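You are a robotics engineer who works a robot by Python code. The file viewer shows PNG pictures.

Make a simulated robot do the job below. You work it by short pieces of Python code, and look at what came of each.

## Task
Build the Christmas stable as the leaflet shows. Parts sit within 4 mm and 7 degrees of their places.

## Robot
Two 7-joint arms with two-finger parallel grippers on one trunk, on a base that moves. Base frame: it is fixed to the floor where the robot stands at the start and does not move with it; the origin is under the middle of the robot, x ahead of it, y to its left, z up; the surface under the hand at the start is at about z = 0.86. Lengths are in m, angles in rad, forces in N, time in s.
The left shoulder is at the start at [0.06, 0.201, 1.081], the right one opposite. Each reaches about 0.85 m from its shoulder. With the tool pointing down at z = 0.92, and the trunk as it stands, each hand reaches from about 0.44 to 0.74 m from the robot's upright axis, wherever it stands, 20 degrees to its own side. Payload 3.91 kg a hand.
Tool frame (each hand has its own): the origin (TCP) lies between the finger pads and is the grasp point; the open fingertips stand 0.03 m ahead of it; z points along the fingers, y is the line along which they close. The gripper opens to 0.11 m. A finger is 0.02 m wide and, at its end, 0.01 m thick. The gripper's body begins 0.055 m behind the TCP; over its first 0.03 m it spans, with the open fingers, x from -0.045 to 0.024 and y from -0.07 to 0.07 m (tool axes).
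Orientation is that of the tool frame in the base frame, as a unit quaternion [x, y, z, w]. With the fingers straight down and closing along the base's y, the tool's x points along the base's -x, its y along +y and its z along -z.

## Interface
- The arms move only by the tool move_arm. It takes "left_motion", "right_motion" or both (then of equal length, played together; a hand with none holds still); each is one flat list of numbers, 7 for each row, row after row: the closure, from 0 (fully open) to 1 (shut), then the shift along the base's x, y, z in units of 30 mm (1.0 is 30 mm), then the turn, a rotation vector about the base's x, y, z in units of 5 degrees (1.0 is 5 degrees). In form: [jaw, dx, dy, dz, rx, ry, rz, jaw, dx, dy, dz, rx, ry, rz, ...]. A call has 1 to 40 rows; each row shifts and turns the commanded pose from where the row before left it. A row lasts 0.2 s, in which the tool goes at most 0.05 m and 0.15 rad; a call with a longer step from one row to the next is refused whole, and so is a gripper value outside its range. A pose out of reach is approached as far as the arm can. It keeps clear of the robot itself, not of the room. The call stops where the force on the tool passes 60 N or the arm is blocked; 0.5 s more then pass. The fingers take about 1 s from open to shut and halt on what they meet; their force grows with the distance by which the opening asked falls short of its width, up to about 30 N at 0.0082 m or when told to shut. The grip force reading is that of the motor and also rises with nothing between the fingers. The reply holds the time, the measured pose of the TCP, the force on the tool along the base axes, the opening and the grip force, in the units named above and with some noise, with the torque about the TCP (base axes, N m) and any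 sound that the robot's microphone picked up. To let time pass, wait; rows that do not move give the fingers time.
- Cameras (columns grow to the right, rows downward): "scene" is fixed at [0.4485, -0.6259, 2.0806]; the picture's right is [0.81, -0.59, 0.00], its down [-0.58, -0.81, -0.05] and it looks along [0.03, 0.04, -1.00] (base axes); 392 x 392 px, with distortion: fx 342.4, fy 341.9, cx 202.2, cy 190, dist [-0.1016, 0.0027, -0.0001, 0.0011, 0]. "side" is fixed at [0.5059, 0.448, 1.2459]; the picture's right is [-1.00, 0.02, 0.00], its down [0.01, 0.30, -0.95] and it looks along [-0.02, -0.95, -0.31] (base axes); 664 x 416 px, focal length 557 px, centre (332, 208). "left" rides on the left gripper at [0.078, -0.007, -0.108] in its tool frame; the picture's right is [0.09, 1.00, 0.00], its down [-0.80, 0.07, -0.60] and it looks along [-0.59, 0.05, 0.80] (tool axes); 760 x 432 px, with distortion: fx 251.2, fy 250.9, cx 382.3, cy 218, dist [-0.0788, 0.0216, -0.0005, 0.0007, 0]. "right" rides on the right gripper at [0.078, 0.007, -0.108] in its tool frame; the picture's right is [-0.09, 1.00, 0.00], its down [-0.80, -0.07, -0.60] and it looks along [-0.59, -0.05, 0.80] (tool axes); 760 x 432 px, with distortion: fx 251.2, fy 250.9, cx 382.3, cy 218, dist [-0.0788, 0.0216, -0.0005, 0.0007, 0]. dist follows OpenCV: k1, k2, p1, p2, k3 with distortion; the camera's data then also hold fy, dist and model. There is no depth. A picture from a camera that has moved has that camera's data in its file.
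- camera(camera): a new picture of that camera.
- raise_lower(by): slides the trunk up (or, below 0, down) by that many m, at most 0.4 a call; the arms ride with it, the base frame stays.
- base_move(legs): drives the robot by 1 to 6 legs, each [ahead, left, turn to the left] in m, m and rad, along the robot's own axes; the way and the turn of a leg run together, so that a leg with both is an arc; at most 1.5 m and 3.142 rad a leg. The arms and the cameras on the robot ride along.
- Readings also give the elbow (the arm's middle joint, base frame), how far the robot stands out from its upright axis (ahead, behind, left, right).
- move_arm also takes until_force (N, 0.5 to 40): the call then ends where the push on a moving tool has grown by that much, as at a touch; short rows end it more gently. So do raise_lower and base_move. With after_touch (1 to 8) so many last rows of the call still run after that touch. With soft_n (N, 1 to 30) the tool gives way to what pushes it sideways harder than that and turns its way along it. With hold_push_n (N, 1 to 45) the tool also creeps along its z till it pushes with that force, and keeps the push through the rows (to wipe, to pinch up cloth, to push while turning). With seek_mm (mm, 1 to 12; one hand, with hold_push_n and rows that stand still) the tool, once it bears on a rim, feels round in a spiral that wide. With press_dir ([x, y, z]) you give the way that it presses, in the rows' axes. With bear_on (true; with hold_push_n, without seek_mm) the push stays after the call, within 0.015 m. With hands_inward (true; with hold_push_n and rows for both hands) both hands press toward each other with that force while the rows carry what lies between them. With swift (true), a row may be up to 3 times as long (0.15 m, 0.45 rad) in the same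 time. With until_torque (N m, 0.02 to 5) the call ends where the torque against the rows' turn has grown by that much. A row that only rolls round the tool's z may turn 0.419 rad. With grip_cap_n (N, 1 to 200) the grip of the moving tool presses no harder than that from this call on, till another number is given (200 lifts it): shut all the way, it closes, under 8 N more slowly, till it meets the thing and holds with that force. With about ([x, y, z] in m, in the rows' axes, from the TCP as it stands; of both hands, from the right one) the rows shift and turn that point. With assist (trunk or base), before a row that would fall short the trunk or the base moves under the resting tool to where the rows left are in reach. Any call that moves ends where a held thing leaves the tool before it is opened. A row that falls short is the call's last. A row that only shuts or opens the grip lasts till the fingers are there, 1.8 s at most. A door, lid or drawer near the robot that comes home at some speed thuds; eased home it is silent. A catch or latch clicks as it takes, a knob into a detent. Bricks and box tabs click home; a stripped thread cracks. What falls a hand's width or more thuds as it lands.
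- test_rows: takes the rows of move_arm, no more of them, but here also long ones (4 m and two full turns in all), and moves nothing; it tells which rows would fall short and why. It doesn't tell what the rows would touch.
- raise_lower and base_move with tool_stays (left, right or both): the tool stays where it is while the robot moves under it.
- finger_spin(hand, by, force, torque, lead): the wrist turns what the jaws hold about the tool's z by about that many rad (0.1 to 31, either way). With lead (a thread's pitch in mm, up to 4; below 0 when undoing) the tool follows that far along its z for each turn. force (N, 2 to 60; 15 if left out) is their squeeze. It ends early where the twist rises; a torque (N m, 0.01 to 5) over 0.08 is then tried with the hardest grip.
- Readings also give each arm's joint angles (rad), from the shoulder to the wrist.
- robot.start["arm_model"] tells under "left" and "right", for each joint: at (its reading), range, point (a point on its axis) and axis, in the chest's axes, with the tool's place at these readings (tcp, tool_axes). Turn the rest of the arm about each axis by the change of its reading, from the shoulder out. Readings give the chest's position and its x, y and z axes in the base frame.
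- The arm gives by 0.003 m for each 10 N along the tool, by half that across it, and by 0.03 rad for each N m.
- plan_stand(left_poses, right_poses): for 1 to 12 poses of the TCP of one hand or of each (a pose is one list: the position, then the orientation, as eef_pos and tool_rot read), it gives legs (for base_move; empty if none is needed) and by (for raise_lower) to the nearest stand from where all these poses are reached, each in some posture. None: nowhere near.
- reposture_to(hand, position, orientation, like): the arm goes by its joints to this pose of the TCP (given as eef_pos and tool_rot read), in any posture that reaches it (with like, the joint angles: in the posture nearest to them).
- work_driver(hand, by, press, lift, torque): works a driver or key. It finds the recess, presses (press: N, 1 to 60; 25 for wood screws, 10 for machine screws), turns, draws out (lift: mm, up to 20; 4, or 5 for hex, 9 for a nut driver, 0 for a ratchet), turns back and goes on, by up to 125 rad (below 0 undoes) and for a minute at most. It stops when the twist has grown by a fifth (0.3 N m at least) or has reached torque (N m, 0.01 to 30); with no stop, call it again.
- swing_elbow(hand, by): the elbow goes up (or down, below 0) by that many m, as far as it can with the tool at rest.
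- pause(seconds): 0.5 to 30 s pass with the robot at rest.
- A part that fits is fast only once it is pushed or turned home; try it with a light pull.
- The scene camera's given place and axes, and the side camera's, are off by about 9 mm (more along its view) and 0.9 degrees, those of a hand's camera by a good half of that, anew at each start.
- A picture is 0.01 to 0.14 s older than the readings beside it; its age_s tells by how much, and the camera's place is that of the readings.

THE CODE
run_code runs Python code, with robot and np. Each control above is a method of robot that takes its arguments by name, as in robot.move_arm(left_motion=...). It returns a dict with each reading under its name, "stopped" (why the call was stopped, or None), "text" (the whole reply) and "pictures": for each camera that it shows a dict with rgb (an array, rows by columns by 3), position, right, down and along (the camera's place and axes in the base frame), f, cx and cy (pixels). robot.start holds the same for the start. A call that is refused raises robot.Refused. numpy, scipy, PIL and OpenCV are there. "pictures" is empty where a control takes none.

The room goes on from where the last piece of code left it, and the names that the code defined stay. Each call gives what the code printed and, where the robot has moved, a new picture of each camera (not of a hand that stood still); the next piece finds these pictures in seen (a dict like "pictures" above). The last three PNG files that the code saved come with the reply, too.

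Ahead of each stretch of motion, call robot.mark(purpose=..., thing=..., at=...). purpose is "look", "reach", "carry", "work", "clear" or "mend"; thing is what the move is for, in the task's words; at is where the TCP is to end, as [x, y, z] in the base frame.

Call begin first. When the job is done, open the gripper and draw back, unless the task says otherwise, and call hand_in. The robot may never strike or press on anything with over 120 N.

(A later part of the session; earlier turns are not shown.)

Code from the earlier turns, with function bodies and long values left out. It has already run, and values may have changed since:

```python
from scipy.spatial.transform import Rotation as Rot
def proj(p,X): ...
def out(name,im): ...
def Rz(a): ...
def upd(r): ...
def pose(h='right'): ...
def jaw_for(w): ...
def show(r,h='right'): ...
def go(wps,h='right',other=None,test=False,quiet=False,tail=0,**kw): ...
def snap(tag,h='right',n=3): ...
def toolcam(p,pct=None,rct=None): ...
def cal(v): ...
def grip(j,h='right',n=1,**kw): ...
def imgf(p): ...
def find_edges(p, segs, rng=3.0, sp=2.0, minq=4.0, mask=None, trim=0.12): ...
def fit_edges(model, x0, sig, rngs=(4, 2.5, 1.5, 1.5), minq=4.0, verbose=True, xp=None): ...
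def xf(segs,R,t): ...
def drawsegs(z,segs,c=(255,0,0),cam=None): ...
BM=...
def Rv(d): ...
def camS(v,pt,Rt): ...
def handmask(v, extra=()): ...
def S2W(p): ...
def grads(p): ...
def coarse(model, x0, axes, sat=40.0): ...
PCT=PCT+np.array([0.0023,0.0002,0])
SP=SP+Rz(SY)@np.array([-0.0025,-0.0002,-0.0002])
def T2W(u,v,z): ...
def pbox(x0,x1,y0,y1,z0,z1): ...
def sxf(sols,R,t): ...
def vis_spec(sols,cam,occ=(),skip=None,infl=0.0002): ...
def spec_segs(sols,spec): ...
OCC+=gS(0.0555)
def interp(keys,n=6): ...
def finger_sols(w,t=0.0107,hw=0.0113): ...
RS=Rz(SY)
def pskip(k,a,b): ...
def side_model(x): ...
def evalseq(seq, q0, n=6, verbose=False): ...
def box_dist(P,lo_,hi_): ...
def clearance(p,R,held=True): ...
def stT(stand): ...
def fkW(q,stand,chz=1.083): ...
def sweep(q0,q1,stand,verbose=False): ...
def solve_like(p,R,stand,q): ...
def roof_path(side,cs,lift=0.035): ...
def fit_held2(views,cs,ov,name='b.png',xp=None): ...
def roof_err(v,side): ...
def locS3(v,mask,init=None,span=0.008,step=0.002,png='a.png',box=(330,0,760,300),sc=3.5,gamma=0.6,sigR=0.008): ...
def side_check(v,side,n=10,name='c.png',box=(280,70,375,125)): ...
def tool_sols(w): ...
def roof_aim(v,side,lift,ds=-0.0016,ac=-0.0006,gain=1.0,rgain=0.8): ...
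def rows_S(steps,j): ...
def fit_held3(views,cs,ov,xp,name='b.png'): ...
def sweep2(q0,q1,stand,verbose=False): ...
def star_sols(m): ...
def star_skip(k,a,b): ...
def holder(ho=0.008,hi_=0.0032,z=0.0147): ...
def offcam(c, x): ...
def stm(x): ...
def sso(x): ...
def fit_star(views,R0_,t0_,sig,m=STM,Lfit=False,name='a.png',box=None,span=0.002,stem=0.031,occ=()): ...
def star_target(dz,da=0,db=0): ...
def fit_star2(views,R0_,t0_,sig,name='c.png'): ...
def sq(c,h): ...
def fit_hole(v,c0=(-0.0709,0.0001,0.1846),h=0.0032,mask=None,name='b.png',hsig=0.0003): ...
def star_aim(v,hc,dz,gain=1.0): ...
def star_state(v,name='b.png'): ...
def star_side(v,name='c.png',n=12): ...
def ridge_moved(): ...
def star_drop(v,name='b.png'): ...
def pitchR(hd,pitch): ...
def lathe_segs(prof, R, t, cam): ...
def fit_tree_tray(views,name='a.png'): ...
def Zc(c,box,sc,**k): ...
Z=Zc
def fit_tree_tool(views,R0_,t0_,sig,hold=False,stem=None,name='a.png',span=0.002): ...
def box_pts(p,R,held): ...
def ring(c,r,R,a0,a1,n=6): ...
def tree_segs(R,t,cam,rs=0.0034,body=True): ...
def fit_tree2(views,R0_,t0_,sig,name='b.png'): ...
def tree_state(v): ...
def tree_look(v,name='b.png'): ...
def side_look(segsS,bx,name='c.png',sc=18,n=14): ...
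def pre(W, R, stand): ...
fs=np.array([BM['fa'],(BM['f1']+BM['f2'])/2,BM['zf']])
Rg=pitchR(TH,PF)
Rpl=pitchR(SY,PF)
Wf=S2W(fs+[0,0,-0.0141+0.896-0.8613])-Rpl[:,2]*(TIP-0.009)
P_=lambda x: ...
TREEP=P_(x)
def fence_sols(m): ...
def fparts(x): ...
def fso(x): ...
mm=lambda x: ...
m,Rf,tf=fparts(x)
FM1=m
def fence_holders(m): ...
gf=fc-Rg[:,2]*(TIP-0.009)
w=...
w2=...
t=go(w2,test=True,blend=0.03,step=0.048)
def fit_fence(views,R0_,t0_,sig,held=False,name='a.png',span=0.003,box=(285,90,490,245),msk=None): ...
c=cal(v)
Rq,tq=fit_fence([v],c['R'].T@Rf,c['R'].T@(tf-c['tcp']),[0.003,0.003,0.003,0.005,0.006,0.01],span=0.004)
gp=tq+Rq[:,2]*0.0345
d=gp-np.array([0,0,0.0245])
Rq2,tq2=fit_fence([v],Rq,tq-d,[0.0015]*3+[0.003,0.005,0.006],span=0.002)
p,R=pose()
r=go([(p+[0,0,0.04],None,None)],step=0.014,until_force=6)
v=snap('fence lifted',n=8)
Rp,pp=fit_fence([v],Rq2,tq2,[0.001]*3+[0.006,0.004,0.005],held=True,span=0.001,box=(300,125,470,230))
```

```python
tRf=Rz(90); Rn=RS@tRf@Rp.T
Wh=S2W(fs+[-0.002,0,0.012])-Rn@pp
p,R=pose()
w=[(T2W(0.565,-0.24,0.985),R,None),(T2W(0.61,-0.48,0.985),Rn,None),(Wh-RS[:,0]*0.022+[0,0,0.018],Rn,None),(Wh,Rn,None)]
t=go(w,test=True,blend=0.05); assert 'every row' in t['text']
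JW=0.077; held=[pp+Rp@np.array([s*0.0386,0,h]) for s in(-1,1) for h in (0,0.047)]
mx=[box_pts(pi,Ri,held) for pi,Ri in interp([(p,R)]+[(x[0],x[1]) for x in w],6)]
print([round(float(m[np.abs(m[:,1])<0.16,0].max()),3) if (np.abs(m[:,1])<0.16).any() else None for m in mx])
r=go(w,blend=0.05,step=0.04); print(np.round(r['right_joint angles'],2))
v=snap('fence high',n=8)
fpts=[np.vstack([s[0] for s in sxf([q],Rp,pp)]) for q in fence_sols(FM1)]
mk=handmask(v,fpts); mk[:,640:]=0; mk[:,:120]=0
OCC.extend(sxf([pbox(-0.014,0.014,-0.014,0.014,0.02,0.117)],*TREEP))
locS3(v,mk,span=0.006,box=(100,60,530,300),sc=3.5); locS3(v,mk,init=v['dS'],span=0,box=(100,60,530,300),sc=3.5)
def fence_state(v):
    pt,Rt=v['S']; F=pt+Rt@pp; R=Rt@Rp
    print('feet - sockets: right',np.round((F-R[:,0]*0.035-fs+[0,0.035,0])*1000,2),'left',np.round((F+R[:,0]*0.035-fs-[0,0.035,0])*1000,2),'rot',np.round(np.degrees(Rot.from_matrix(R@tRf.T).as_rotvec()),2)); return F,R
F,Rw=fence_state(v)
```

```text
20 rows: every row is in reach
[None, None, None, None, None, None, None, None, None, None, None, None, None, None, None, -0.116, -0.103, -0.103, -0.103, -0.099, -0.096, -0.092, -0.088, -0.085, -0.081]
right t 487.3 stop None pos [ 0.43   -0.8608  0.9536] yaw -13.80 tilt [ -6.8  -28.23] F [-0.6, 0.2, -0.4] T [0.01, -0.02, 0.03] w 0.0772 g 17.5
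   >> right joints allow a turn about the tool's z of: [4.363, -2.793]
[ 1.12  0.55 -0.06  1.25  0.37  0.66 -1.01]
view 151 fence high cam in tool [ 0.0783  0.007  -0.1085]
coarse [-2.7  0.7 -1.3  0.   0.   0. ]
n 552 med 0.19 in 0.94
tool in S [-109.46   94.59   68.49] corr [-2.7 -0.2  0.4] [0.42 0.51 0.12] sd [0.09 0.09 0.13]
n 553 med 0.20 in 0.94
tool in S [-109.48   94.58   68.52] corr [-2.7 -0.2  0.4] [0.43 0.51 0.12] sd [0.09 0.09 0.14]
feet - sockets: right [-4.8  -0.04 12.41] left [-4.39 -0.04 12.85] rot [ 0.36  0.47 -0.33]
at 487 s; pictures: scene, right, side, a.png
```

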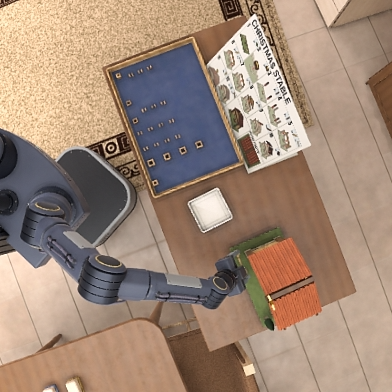

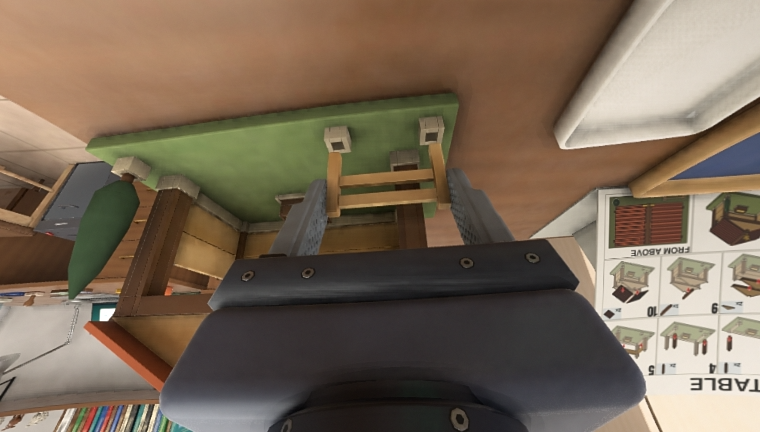

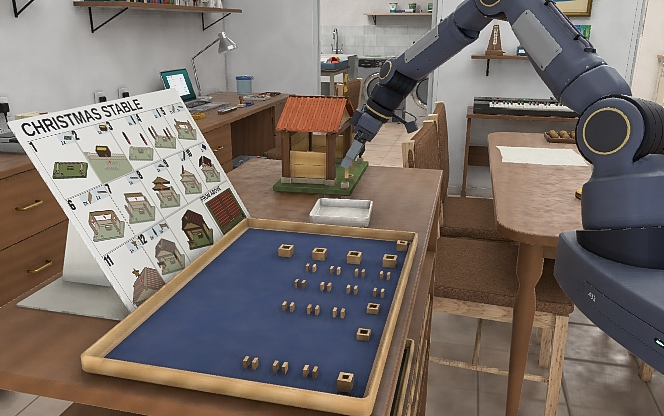

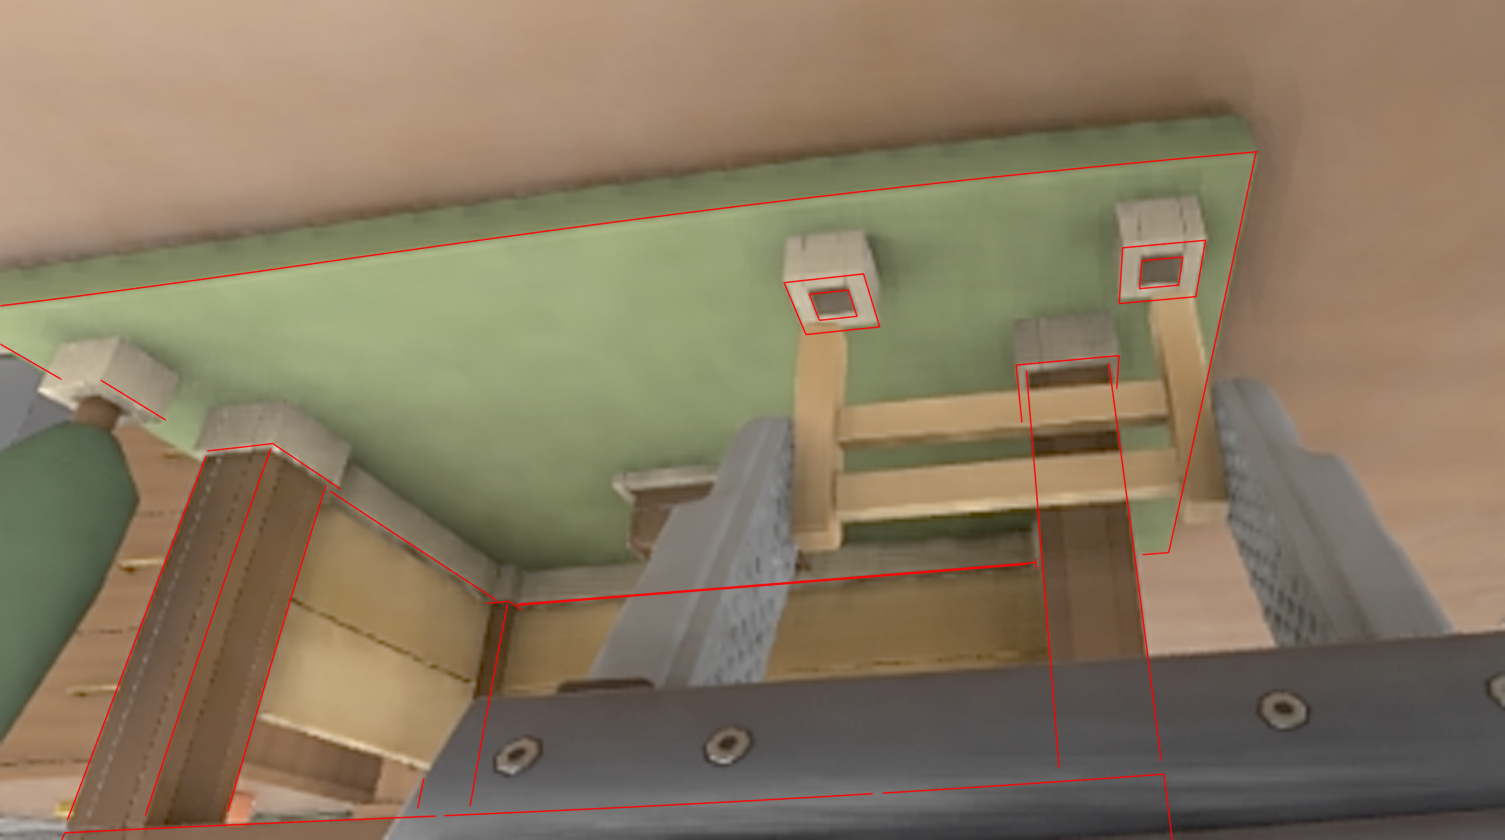

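```python
d=fs+[0,0,0.0025]-F; p,R=pose()
r=go([(p+RS@(d*[0.9,1,0.45]),None,None),(p+RS@d,None,None)],step=0.005,tail=1,blend=0.002,until_force=4)
x=v['dS']; v=snap('fence hover',n=8)
locS3(v,mk,init=x,span=0.002,step=0.001,png=None); locS3(v,mk,init=v['dS'],span=0,png=None)
F,Rw=fence_state(v)
def fence_look(v,name='b.png'):
    cm=camS(v,*v['S']); pt,Rt=v['S']; so=sxf(fence_sols(FM1),Rt@Rp,pt+Rt@pp); sg=spec_segs(so,vis_spec(so,pt+Rt@PCT)); ims=[]
    for s,bx in((-1,(316,125,358,180)),(1,(412,117,454,172))):
        c_=fs+[0,s*0.035,0]; z=drawsegs(Z(cm,bx,10,gamma=0.7),sq(c_,BM['fi'])+sq(c_,BM['fo'])); drawsegs(z,sg,(0,255,255)); ims.append(np.vstack([z.im,Z(cm,bx,10,gamma=0.7).im]))
    out(name,np.hstack(ims)); return so
so=fence_look(v)
s1,cam=side_look(lambda cam:spec_segs(so,vis_spec(so,cam)),(330,152,364,196))
```

```text
right t 488.9 stop None pos [ 0.4344 -0.8618  0.9433] yaw -13.80 tilt [ -6.8  -28.23] F [-0.2, -0.2, -0.6] T [0.02, -0.03, 0.0] w 0.0772 g 17.0
   >> right joints allow a turn about the tool's z of: [4.363, -2.793]
view 152 fence hover cam in tool [ 0.0777  0.0071 -0.1082]
coarse [-2.4 -0.5  0.8  7.5  9.   2.2]
n 516 med 0.20 in 0.91
tool in S [-104.75   94.19   58.94] corr [-2.8 -0.6  1.2] [0.43 0.62 0.25] sd [0.09 0.09 0.13]
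n 516 med 0.20 in 0.91
tool in S [-104.75   94.19   58.94] corr [-2.8 -0.6  1.2] [0.43 0.62 0.25] sd [0.09 0.09 0.13]
feet - sockets: right [-0.15 -0.33  2.77] left [ 0.17 -0.33  3.29] rot [ 0.43  0.6  -0.26]
n 557 med 0.36 in 0.77
at 489 s; pictures: scene, right, side, b.png, c.png
```

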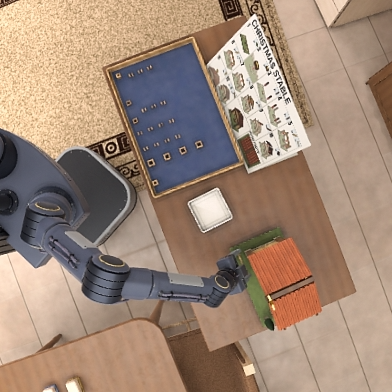

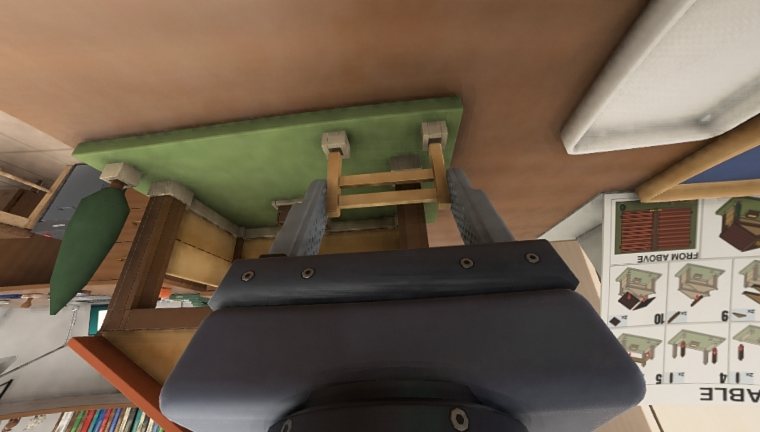

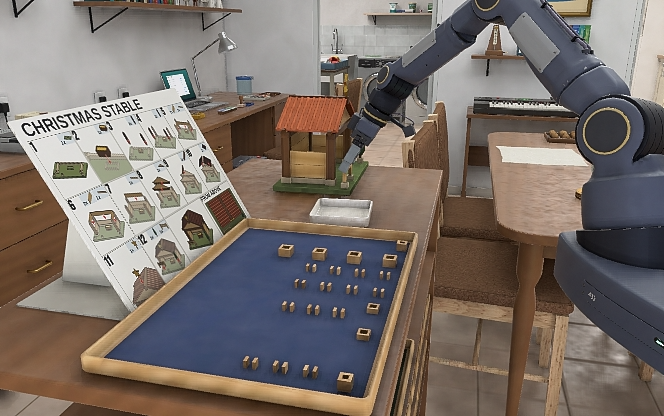

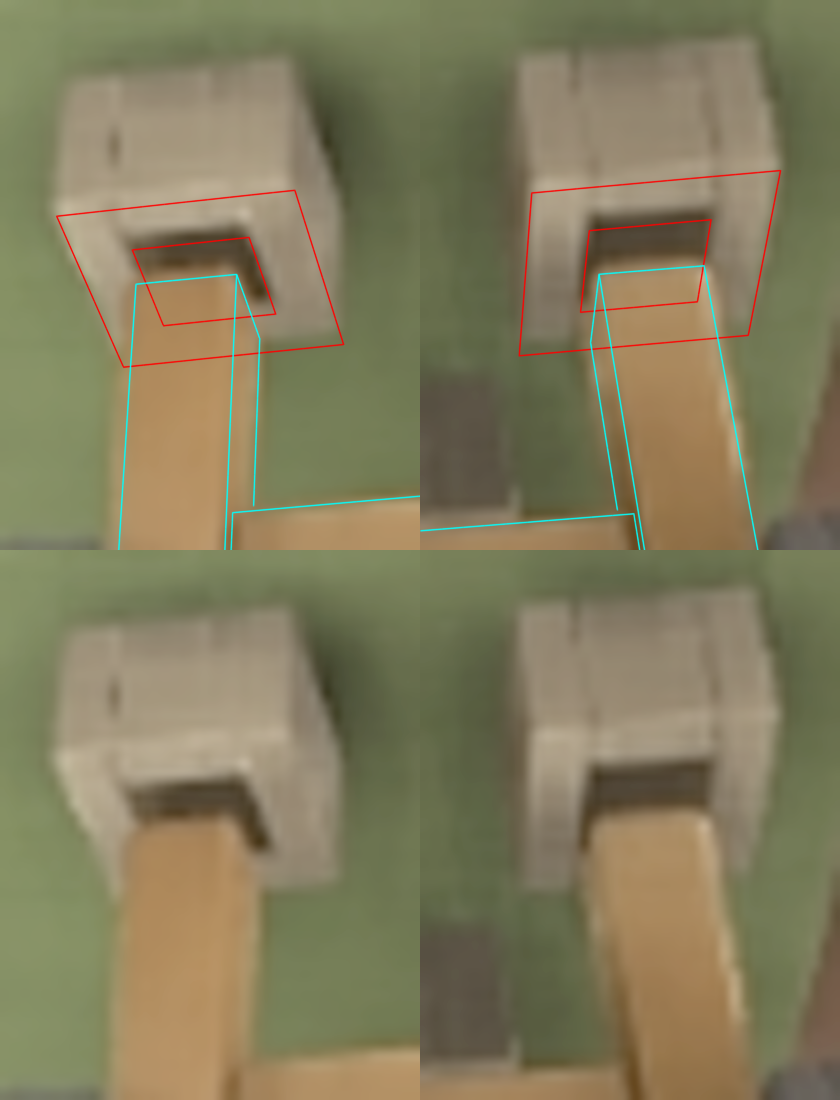

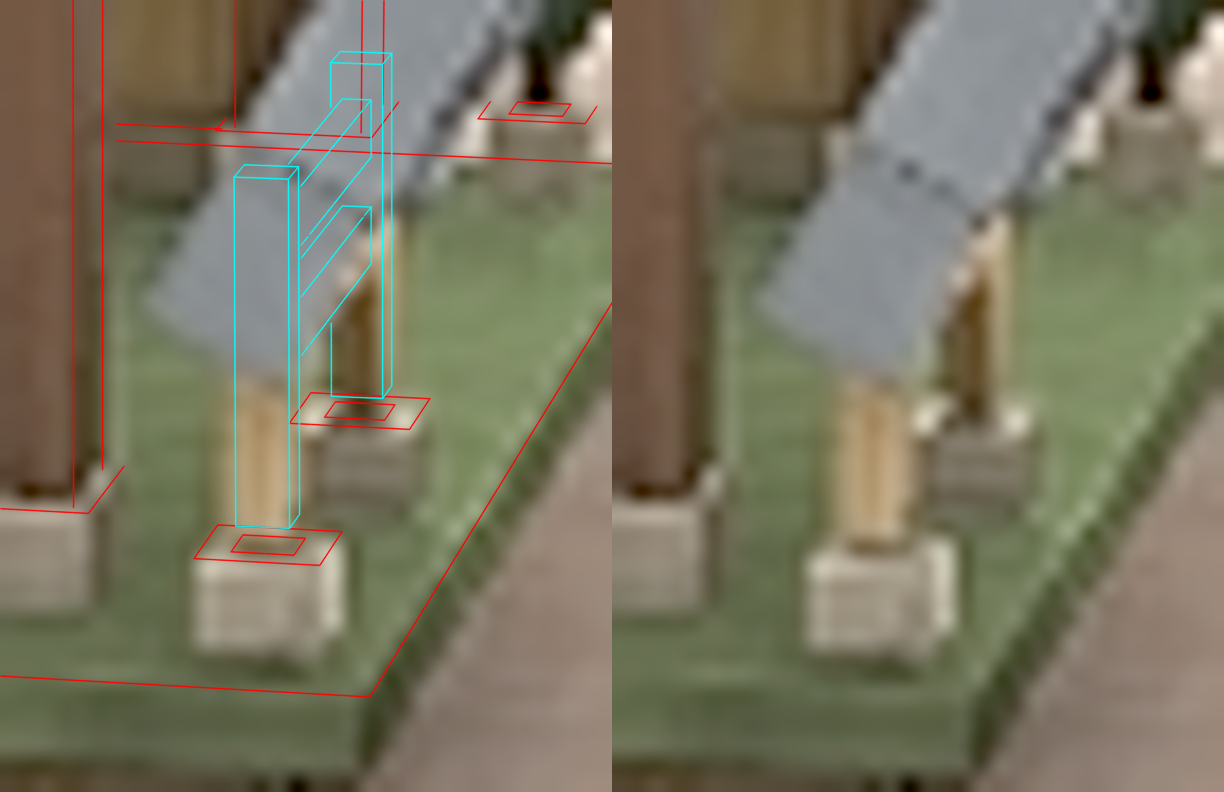

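```python
def fence_rel(v,refit=True):
    global Rp,pp
    if refit: Rp,pp=fit_fence([v],Rp,pp,[0.001]*3+[0.003,0.003,0.004],held=True,span=0,box=(300,125,470,230),name='a.png')
    pt,Rt=v['S']; camp=pt+Rt@PCT; cm=camS(v,pt,Rt)
    so=sxf(fence_sols(FM1),Rt@Rp,pt+Rt@pp)
    def socks(x):
        S=[pbox(-BM['fo']-x[5],BM['fo']+x[5],s*0.035-BM['fo']-x[5],s*0.035+BM['fo']+x[5],-0.0141,0) for s in(-1,1)]; return sxf(S,Rv([x[3],0,x[4]]),fs+x[:3])
    sp=vis_spec(socks(np.zeros(7)),camp,occ=so)
    def inner(x):
        o=[]
        for s in(-1,1): o+=xf([sq([0,s*0.035,0],BM['fi']+x[6])[3]],Rv([x[3],0,x[4]]),fs+x[:3])
        return o
    mm=lambda x:[(cm,spec_segs(socks(x),sp)+inner(x),None)]
    x,sd=fit_edges(mm,np.zeros(7),[0.002]*3+[0.004,0.004,0.0002,0.0002],rngs=(2,1.5,1.2),minq=2.5)
    print('sockets off model',np.round(x*1000,2),'sd',np.round(sd*1000,2))
    drawsegs(Z(cm,(310,115,460,185),9,gamma=0.7),mm(x)[0][1]).save('b.png')
    F=pt+Rt@pp; R=Rt@Rp; Rs_=Rv([x[3],0,x[4]]); e=[F+s*R[:,0]*0.035-(fs+x[:3]+Rs_@[0,s*0.035,0]) for s in(-1,1)]
    print('feet - fitted sockets: right',np.round(e[0]*1000,2),'left',np.round(e[1]*1000,2)); return np.array(e)
e=fence_rel(v)
def fence_side(s1,cam,v):
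    pt,Rt=v['S']; so=sxf(fence_sols(FM1),Rt@Rp,pt+Rt@pp); fg=sxf(finger_sols(0.0772),Rt,pt)
    sk=[pbox(fs[0]-BM['fo'],fs[0]+BM['fo'],0.13-BM['fo'],0.13+BM['fo'],BM['zp'],BM['zf'])]
    def vert(S): return [g for g in S if abs((g[1]-g[0])[2])>0.004]
    P=so[1][0]; lo_=P[P[:,2]<P[:,2].mean()]; u=proj(s1,lo_@RS.T+SP)[:,0]; pv=[(lo_[i]+[0,0,0.003],lo_[i]+[0,0,0.017],0) for i in (u.argmin(),u.argmax())]
    P=sk[0][0]; lo_=P[P[:,2]<P[:,2].mean()]; u=proj(s1,lo_@RS.T+SP)[:,0]; sv=[(lo_[i]+[0,0,0.001],lo_[i]+[0,0,0.013],0) for i in (u.argmin(),u.argmax())]
    o=[]
    for nm,sg in (('socket',sv),('post',pv)):
        E=find_edges(s1,xf(sg,RS,SP),1.2,sp=1.0,minq=2); res=[[],[]]
        for k,t,uu,nn,q in E:
            g=xf(sg,RS,SP)[k]; res[k].append(uu[0]-proj(s1,g[0]+(g[1]-g[0])*t)[0])
        o.append(np.mean([np.mean(a) for a in res])); print(nm,[np.round(a,2).tolist() for a in res])
    print('side cam: post is further in than estimated by %.2f mm'%(-(o[1]-o[0])*2.38))
fence_side(s1,cam,v); fence_state(v)
```

```text
n 409 med 0.27 in 0.90
corr [-0.01  0.52  0.13] [-0.01  0.02  0.07] sd [0.06 0.18 0.12] [0.15 0.1  0.17]
 foot [17.05  0.07 55.11] grip pt [ 0.32  0.14 24.95] axis [ 0.44 -0.11]
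n 121 med 0.19 in 0.90
sockets off model [-1.45 -0.05 -0.16  1.05 -0.91 -0.06 -0.15] sd [0.22 0.06 0.2  2.85 2.91 0.05 0.14]
feet - fitted sockets: right [ 0.85 -0.29  3.11] left [ 1.03 -0.3   3.54]
socket [[0.15, 0.15, 0.16, 0.17], [0.08, 0.06, 0.05, 0.03]]
post [[-0.99, -0.96, -0.87, -0.79, -0.72], [-0.17, -0.18, 0.73]]
side cam: post is further in than estimated by 1.13 mm
feet - sockets: right [-0.63 -0.34  2.91] left [-0.39 -0.34  3.42] rot [ 0.41  0.59 -0.19]
at 489 s; pictures: a.png, b.png
```

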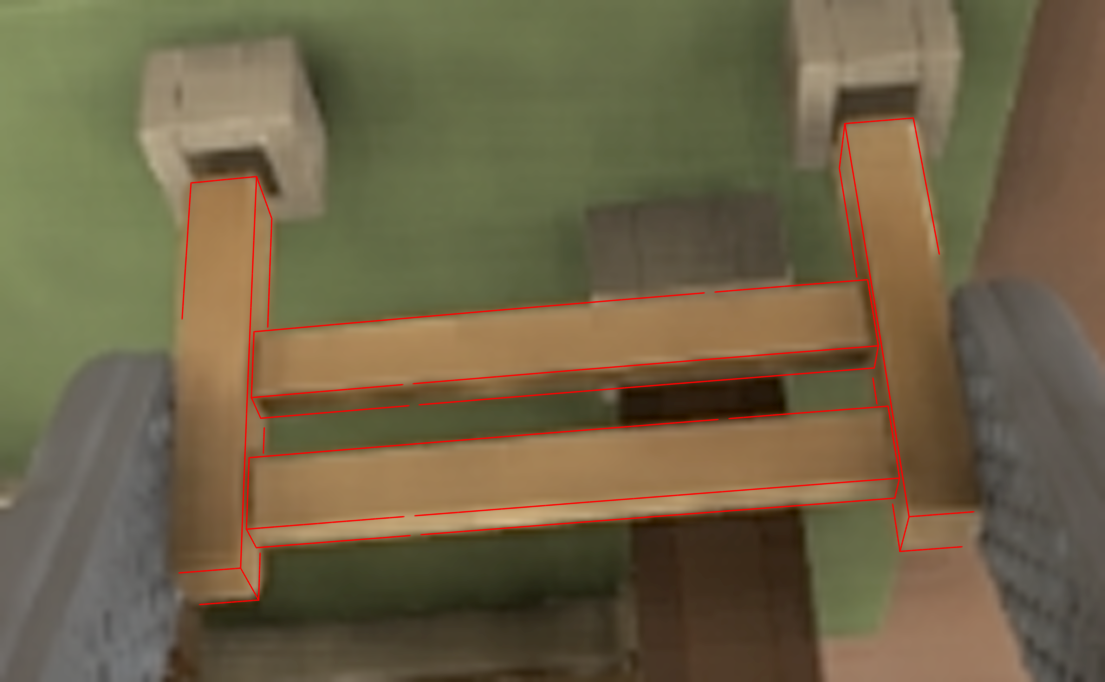

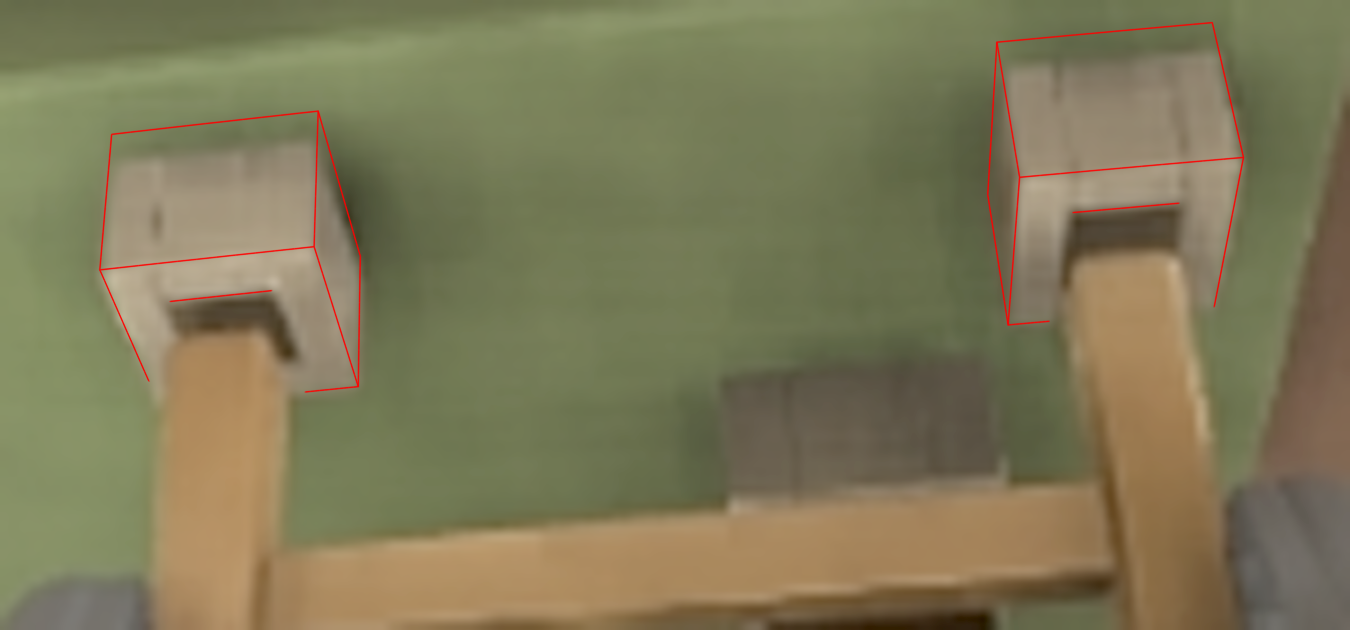

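```python
r=upd(robot.move_arm(right_motion=rows_S([[-0.0006,0.0002,-0.0005],[-0.00025,0.0001,-0.0012],[0,0,0]],1.0))); show(r)
x=v['dS']; v=snap('fence hover2',n=8)
locS3(v,mk,init=x,span=0.001,step=0.001,png=None); locS3(v,mk,init=v['dS'],span=0,png=None)
def fence_rel(v):
    pt,Rt=v['S']; camp=pt+Rt@PCT; cm=camS(v,pt,Rt); so=sxf(fence_sols(FM1),Rt@Rp,pt+Rt@pp)
    def socks(x):
        S=[pbox(-BM['fo']-x[5],BM['fo']+x[5],s*0.035-BM['fo']-x[5],s*0.035+BM['fo']+x[5],-0.0118+x[7],0) for s in(-1,1)]; return sxf(S,Rv([x[3],0,x[4]]),fs+x[:3])
    x0=np.r_[-0.001,0,-0.0005,np.zeros(5)]; sp=vis_spec(socks(x0),camp,occ=so)
    def inner(x):
        o=[]
        for s in(-1,1): o+=xf([sq([0,s*0.035,0],BM['fi']+x[6])[3]],Rv([x[3],0,x[4]]),fs+x[:3])
        return o
    mm=lambda x:[(cm,spec_segs(socks(x),sp)+inner(x),None)]
    x,sd=fit_edges(mm,x0,[0.002]*3+[0.004,0.004,0.0002,0.0002,0.002],rngs=(2,1.5,1.2),minq=2.5)
    print('sockets off model',np.round(x*1000,2),'sd',np.round(sd*1000,2))
    z=drawsegs(Z(cm,(310,115,460,185),9,gamma=0.7),mm(x)[0][1]); out('b.png',np.vstack([z.im,Z(cm,(310,115,460,185),9,gamma=0.7).im]))
    F=pt+Rt@pp; R=Rt@Rp; Rs_=Rv([x[3],0,x[4]]); e=[F+s*R[:,0]*0.035-(fs+x[:3]+Rs_@[0,s*0.035,0]) for s in(-1,1)]
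    print('feet - fitted sockets: right',np.round(e[0]*1000,2),'left',np.round(e[1]*1000,2)); return np.array(e),so
e,so=fence_rel(v); fence_state(v)
s1,cam=side_look(lambda cam:spec_segs(so,vis_spec(so,cam)),(330,165,364,196)); fence_side(s1,cam,v)
```

```text
right t 489.5 stop None pos [ 0.4351 -0.8602  0.9417] yaw -13.80 tilt [ -6.8  -28.23] F [0.0, 0.3, -0.3] T [0.03, -0.07, 0.03] w 0.0772 g 17.5
   >> right joints allow a turn about the tool's z of: [4.363, -2.793]
view 153 fence hover2 cam in tool [ 0.0789  0.0053 -0.1085]
coarse [-3.8 -0.3  0.8  7.5 10.8  4.4]
n 529 med 0.27 in 0.85
tool in S [-106.02   94.93   57.35] corr [-3.8 -0.7  1.3] [0.58 0.76 0.31] sd [0.09 0.08 0.13]
n 529 med 0.27 in 0.85
tool in S [-106.02   94.93   57.34] corr [-3.8 -0.7  1.3] [0.58 0.76 0.31] sd [0.09 0.08 0.13]
n 127 med 0.16 in 0.91
sockets off model [-1.62 -0.02  0.17  2.65 -0.72 -0.07  0.06  0.66] sd [0.21 0.06 0.19 2.79 2.88 0.05 0.15 0.17]
feet - fitted sockets: right [-0.34  0.56  1.13] left [-0.24  0.56  1.6 ]
feet - sockets: right [-1.98  0.54  1.21] left [-1.84  0.53  1.87] rot [ 0.54  0.73 -0.11]
n 566 med 0.35 in 0.78
socket [[0.15, 0.13, 0.14, 0.15], [0.06, 0.04, 0.03, 0.02]]
post [[-0.88, -0.91, -0.92, -0.94, -0.98], [-1.0, -1.07, 0.59, 1.0]]
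side cam: post is further in than estimated by 1.46 mm
at 490 s; pictures: scene, side, b.png, c.png
```

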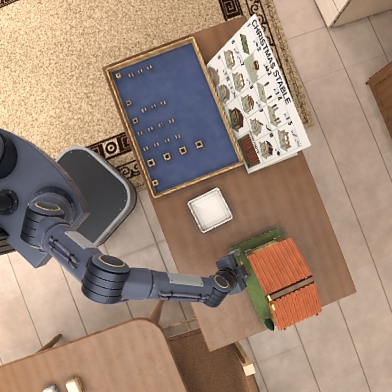

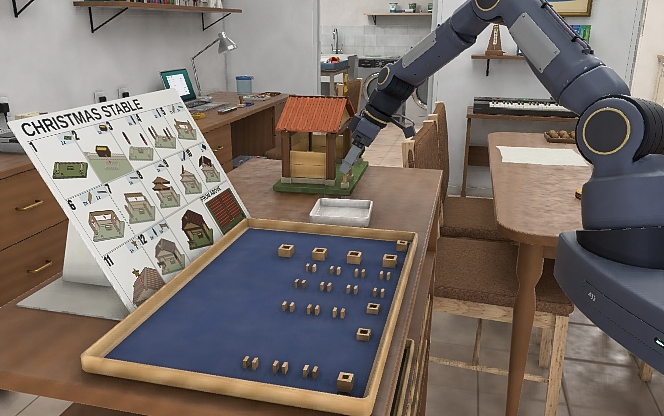

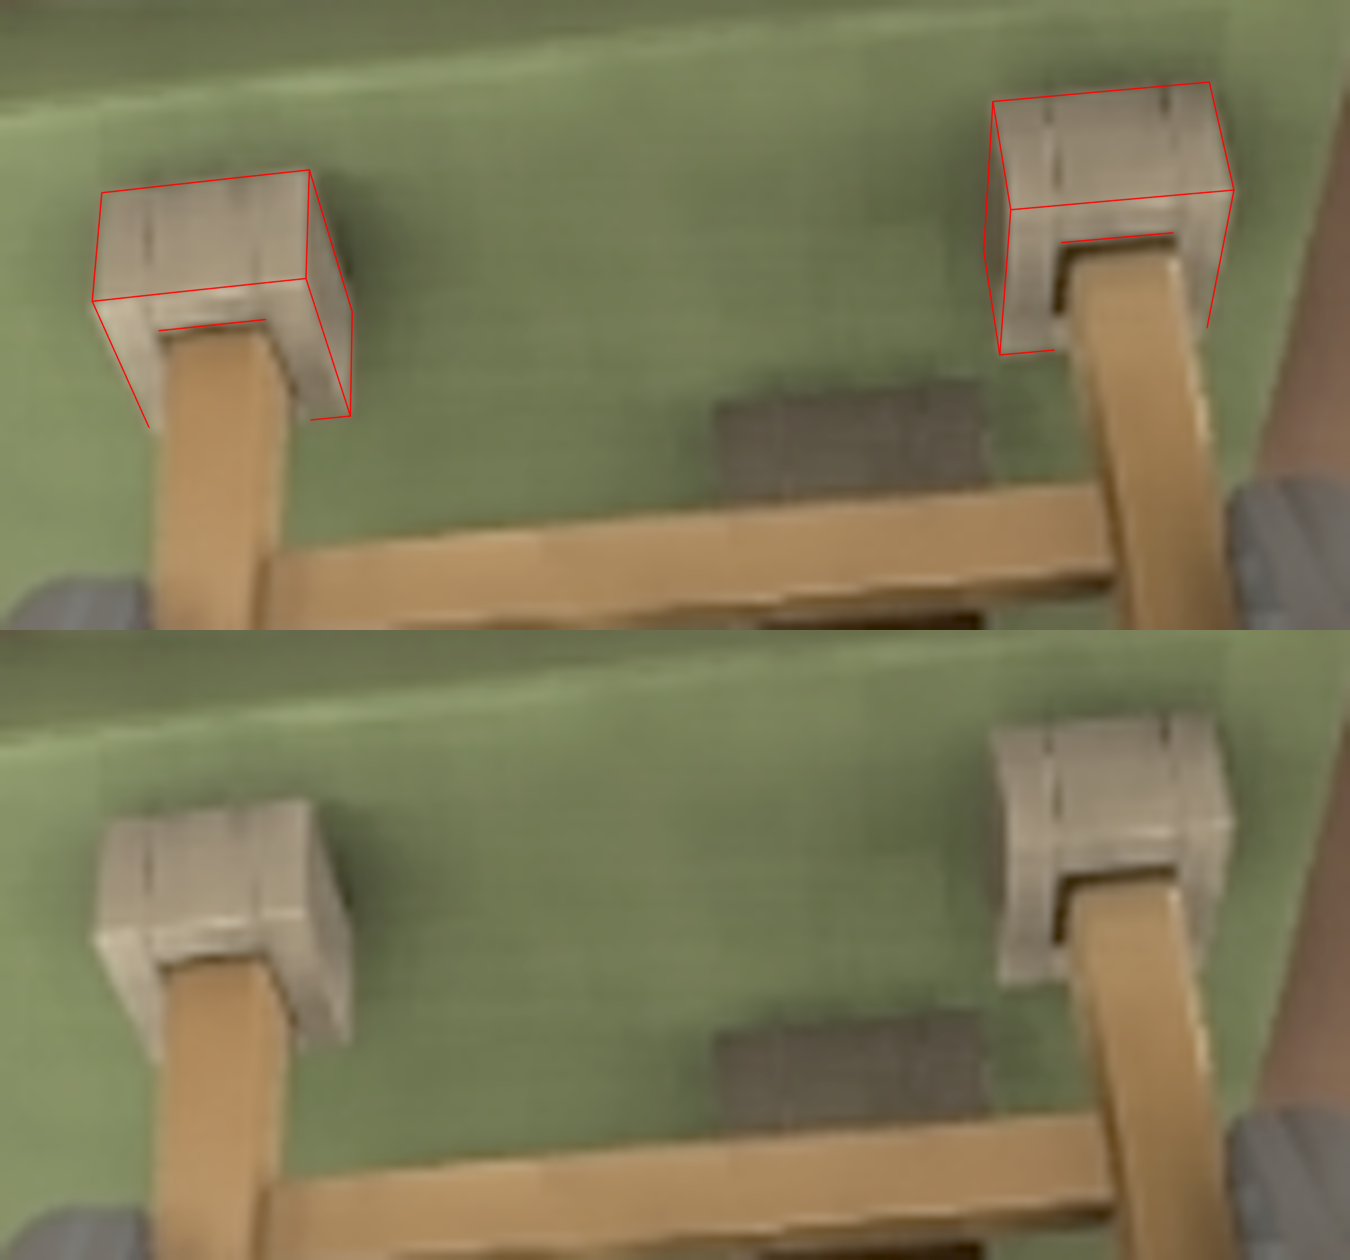

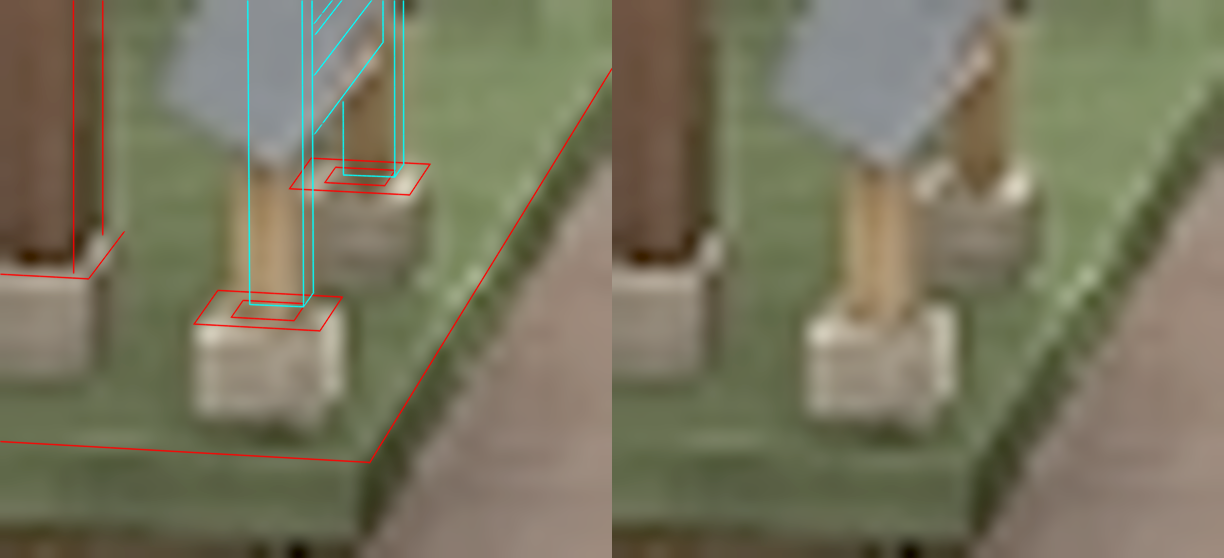

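```python
r=upd(robot.move_arm(right_motion=rows_S([[0.0001,-0.0004,-0.0004],[0,0,0]],1.0))); show(r)
x=v['dS']; v=snap('fence mouth',n=8)
locS3(v,mk,init=x,span=0.001,step=0.001,png=None); locS3(v,mk,init=v['dS'],span=0,png=None)
e,so=fence_rel(v)
if np.abs(e[:,:2]).max()<0.00048:
    steps=[[0,0,-0.0008],[0,0,-0.0012],[0,0,-0.0015]]+[[0,0,-0.002]]*3+[[0,0,-0.0012]]*5
    r=upd(robot.move_arm(right_motion=rows_S(steps,1.0),until_force=3.5)); show(r)
    x=v['dS']; v=snap('fence down',n=8)
    locS3(v,mk,init=x,span=0.001,step=0.001,png=None); locS3(v,mk,init=v['dS'],span=0,png=None)
    e,so=fence_rel(v)
```

```text
right t 490.0 stop None pos [ 0.4342 -0.8615  0.9403] yaw -13.80 tilt [ -6.8  -28.23] F [-0.4, -0.6, -0.2] T [-0.03, 0.0, 0.01] w 0.0772 g 17.2
   >> right joints allow a turn about the tool's z of: [4.363, -2.793]
view 154 fence mouth cam in tool [ 0.0784  0.0064 -0.1096]
coarse [-3.1 -0.7  1.7 10.1 13.2  5.4]
n 537 med 0.26 in 0.86
tool in S [-105.95   94.08   56.91] corr [-3.1 -0.6  1.7] [0.43 0.81 0.3 ] sd [0.09 0.09 0.13]
n 537 med 0.26 in 0.86
tool in S [-105.95   94.08   56.91] corr [-3.1 -0.6  1.7] [0.43 0.81 0.3 ] sd [0.09 0.09 0.13]
n 134 med 0.16 in 0.96
sockets off model [-1.47 -0.01 -0.03  0.99  0.67 -0.01 -0.01  0.76] sd [0.21 0.06 0.19 2.75 2.86 0.05 0.14 0.15]
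feet - fitted sockets: right [-0.55 -0.41  0.9 ] left [-0.3  -0.41  1.36]
at 490 s; pictures: scene, side, b.png
```

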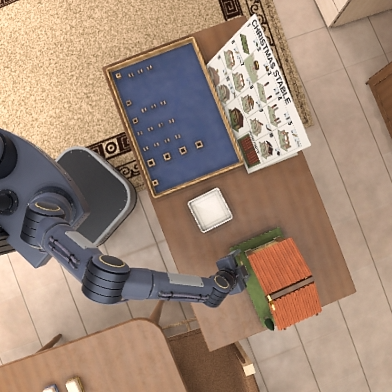

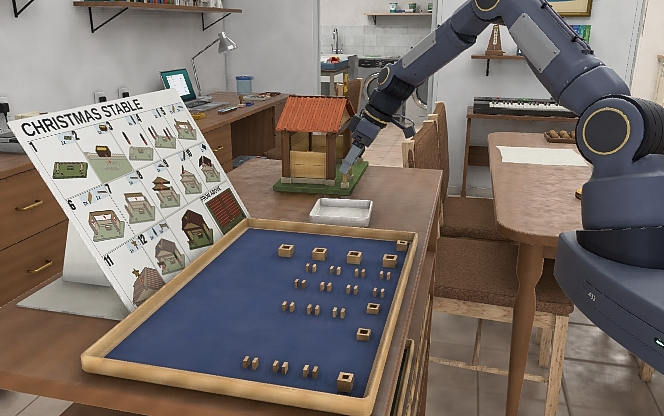

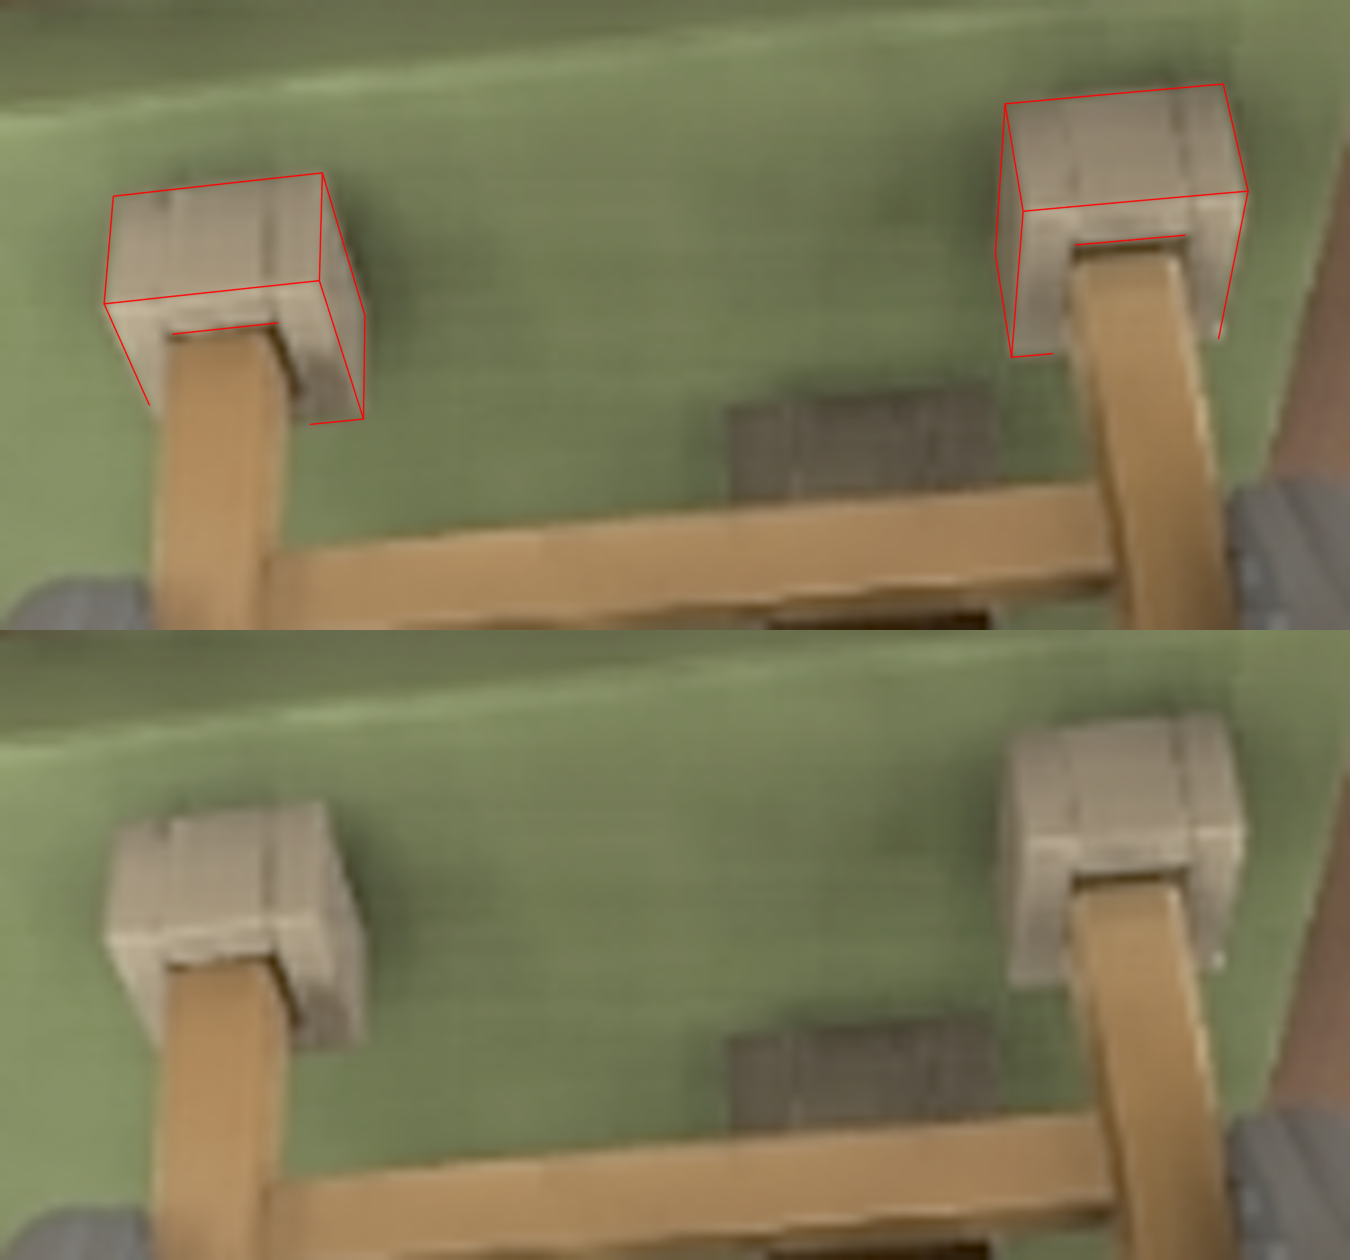

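```python
steps=[[0.0003,0.0002,-0.0004],[0,0,-0.0009],[0,0,-0.0012],[0,0,-0.0015]]+[[0,0,-0.002]]*3+[[0,0,-0.0012]]*5
r=upd(robot.move_arm(right_motion=rows_S(steps,1.0),until_force=3.5)); show(r)
x=v['dS']; v=snap('fence down',n=8)
locS3(v,mk,init=x,span=0.001,step=0.001,png=None); locS3(v,mk,init=v['dS'],span=0,png=None)
e,so=fence_rel(v)
s1,cam=side_look(lambda cam:spec_segs(so,vis_spec(so,cam)),(330,155,364,196))
```

```text
right t 491.5 stop stopped in row 5 (right hand): the force on the tool changed by as much as was asked; the commanded pose now lies on the row's line, as far along as the tool got pos [ 0.4344 -0.8611  0.9393] yaw -13.56 tilt [ -6.6  -28.02] F [-0.5, 0.0, 1.1] T [0.06, 0.02, 0.09] w 0.0772 g 17.4
   >> right joints allow a turn about the tool's z of: [4.363, -2.793]
   >> stopped in row 5 (right hand): the force on the tool changed by as much as was asked; the commanded pose now lies on the row's line, as far along as the tool got
view 155 fence down cam in tool [ 0.0768  0.0061 -0.1088]
coarse [-3.8 -0.9  1.4  7.5 14.2  5.2]
n 516 med 0.26 in 0.88
tool in S [-105.61   94.03   56.04] corr [-3.8 -0.9  1.7] [0.52 0.75 0.32] sd [0.09 0.09 0.13]
n 516 med 0.26 in 0.88
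tool in S [-105.61   94.03   56.04] corr [-3.8 -0.9  1.7] [0.52 0.75 0.32] sd [0.09 0.09 0.13]
n 130 med 0.15 in 0.93
sockets off model [-1.64 -0.05  0.16  1.07  0.54 -0.01 -0.01  0.86] sd [0.21 0.06 0.19 2.76 2.88 0.05 0.14 0.16]
feet - fitted sockets: right [ 0.02 -0.25 -0.26] left [ 0.02 -0.25  0.37]
n 559 med 0.36 in 0.77
at 491 s; pictures: scene, side, b.png, c.png
```

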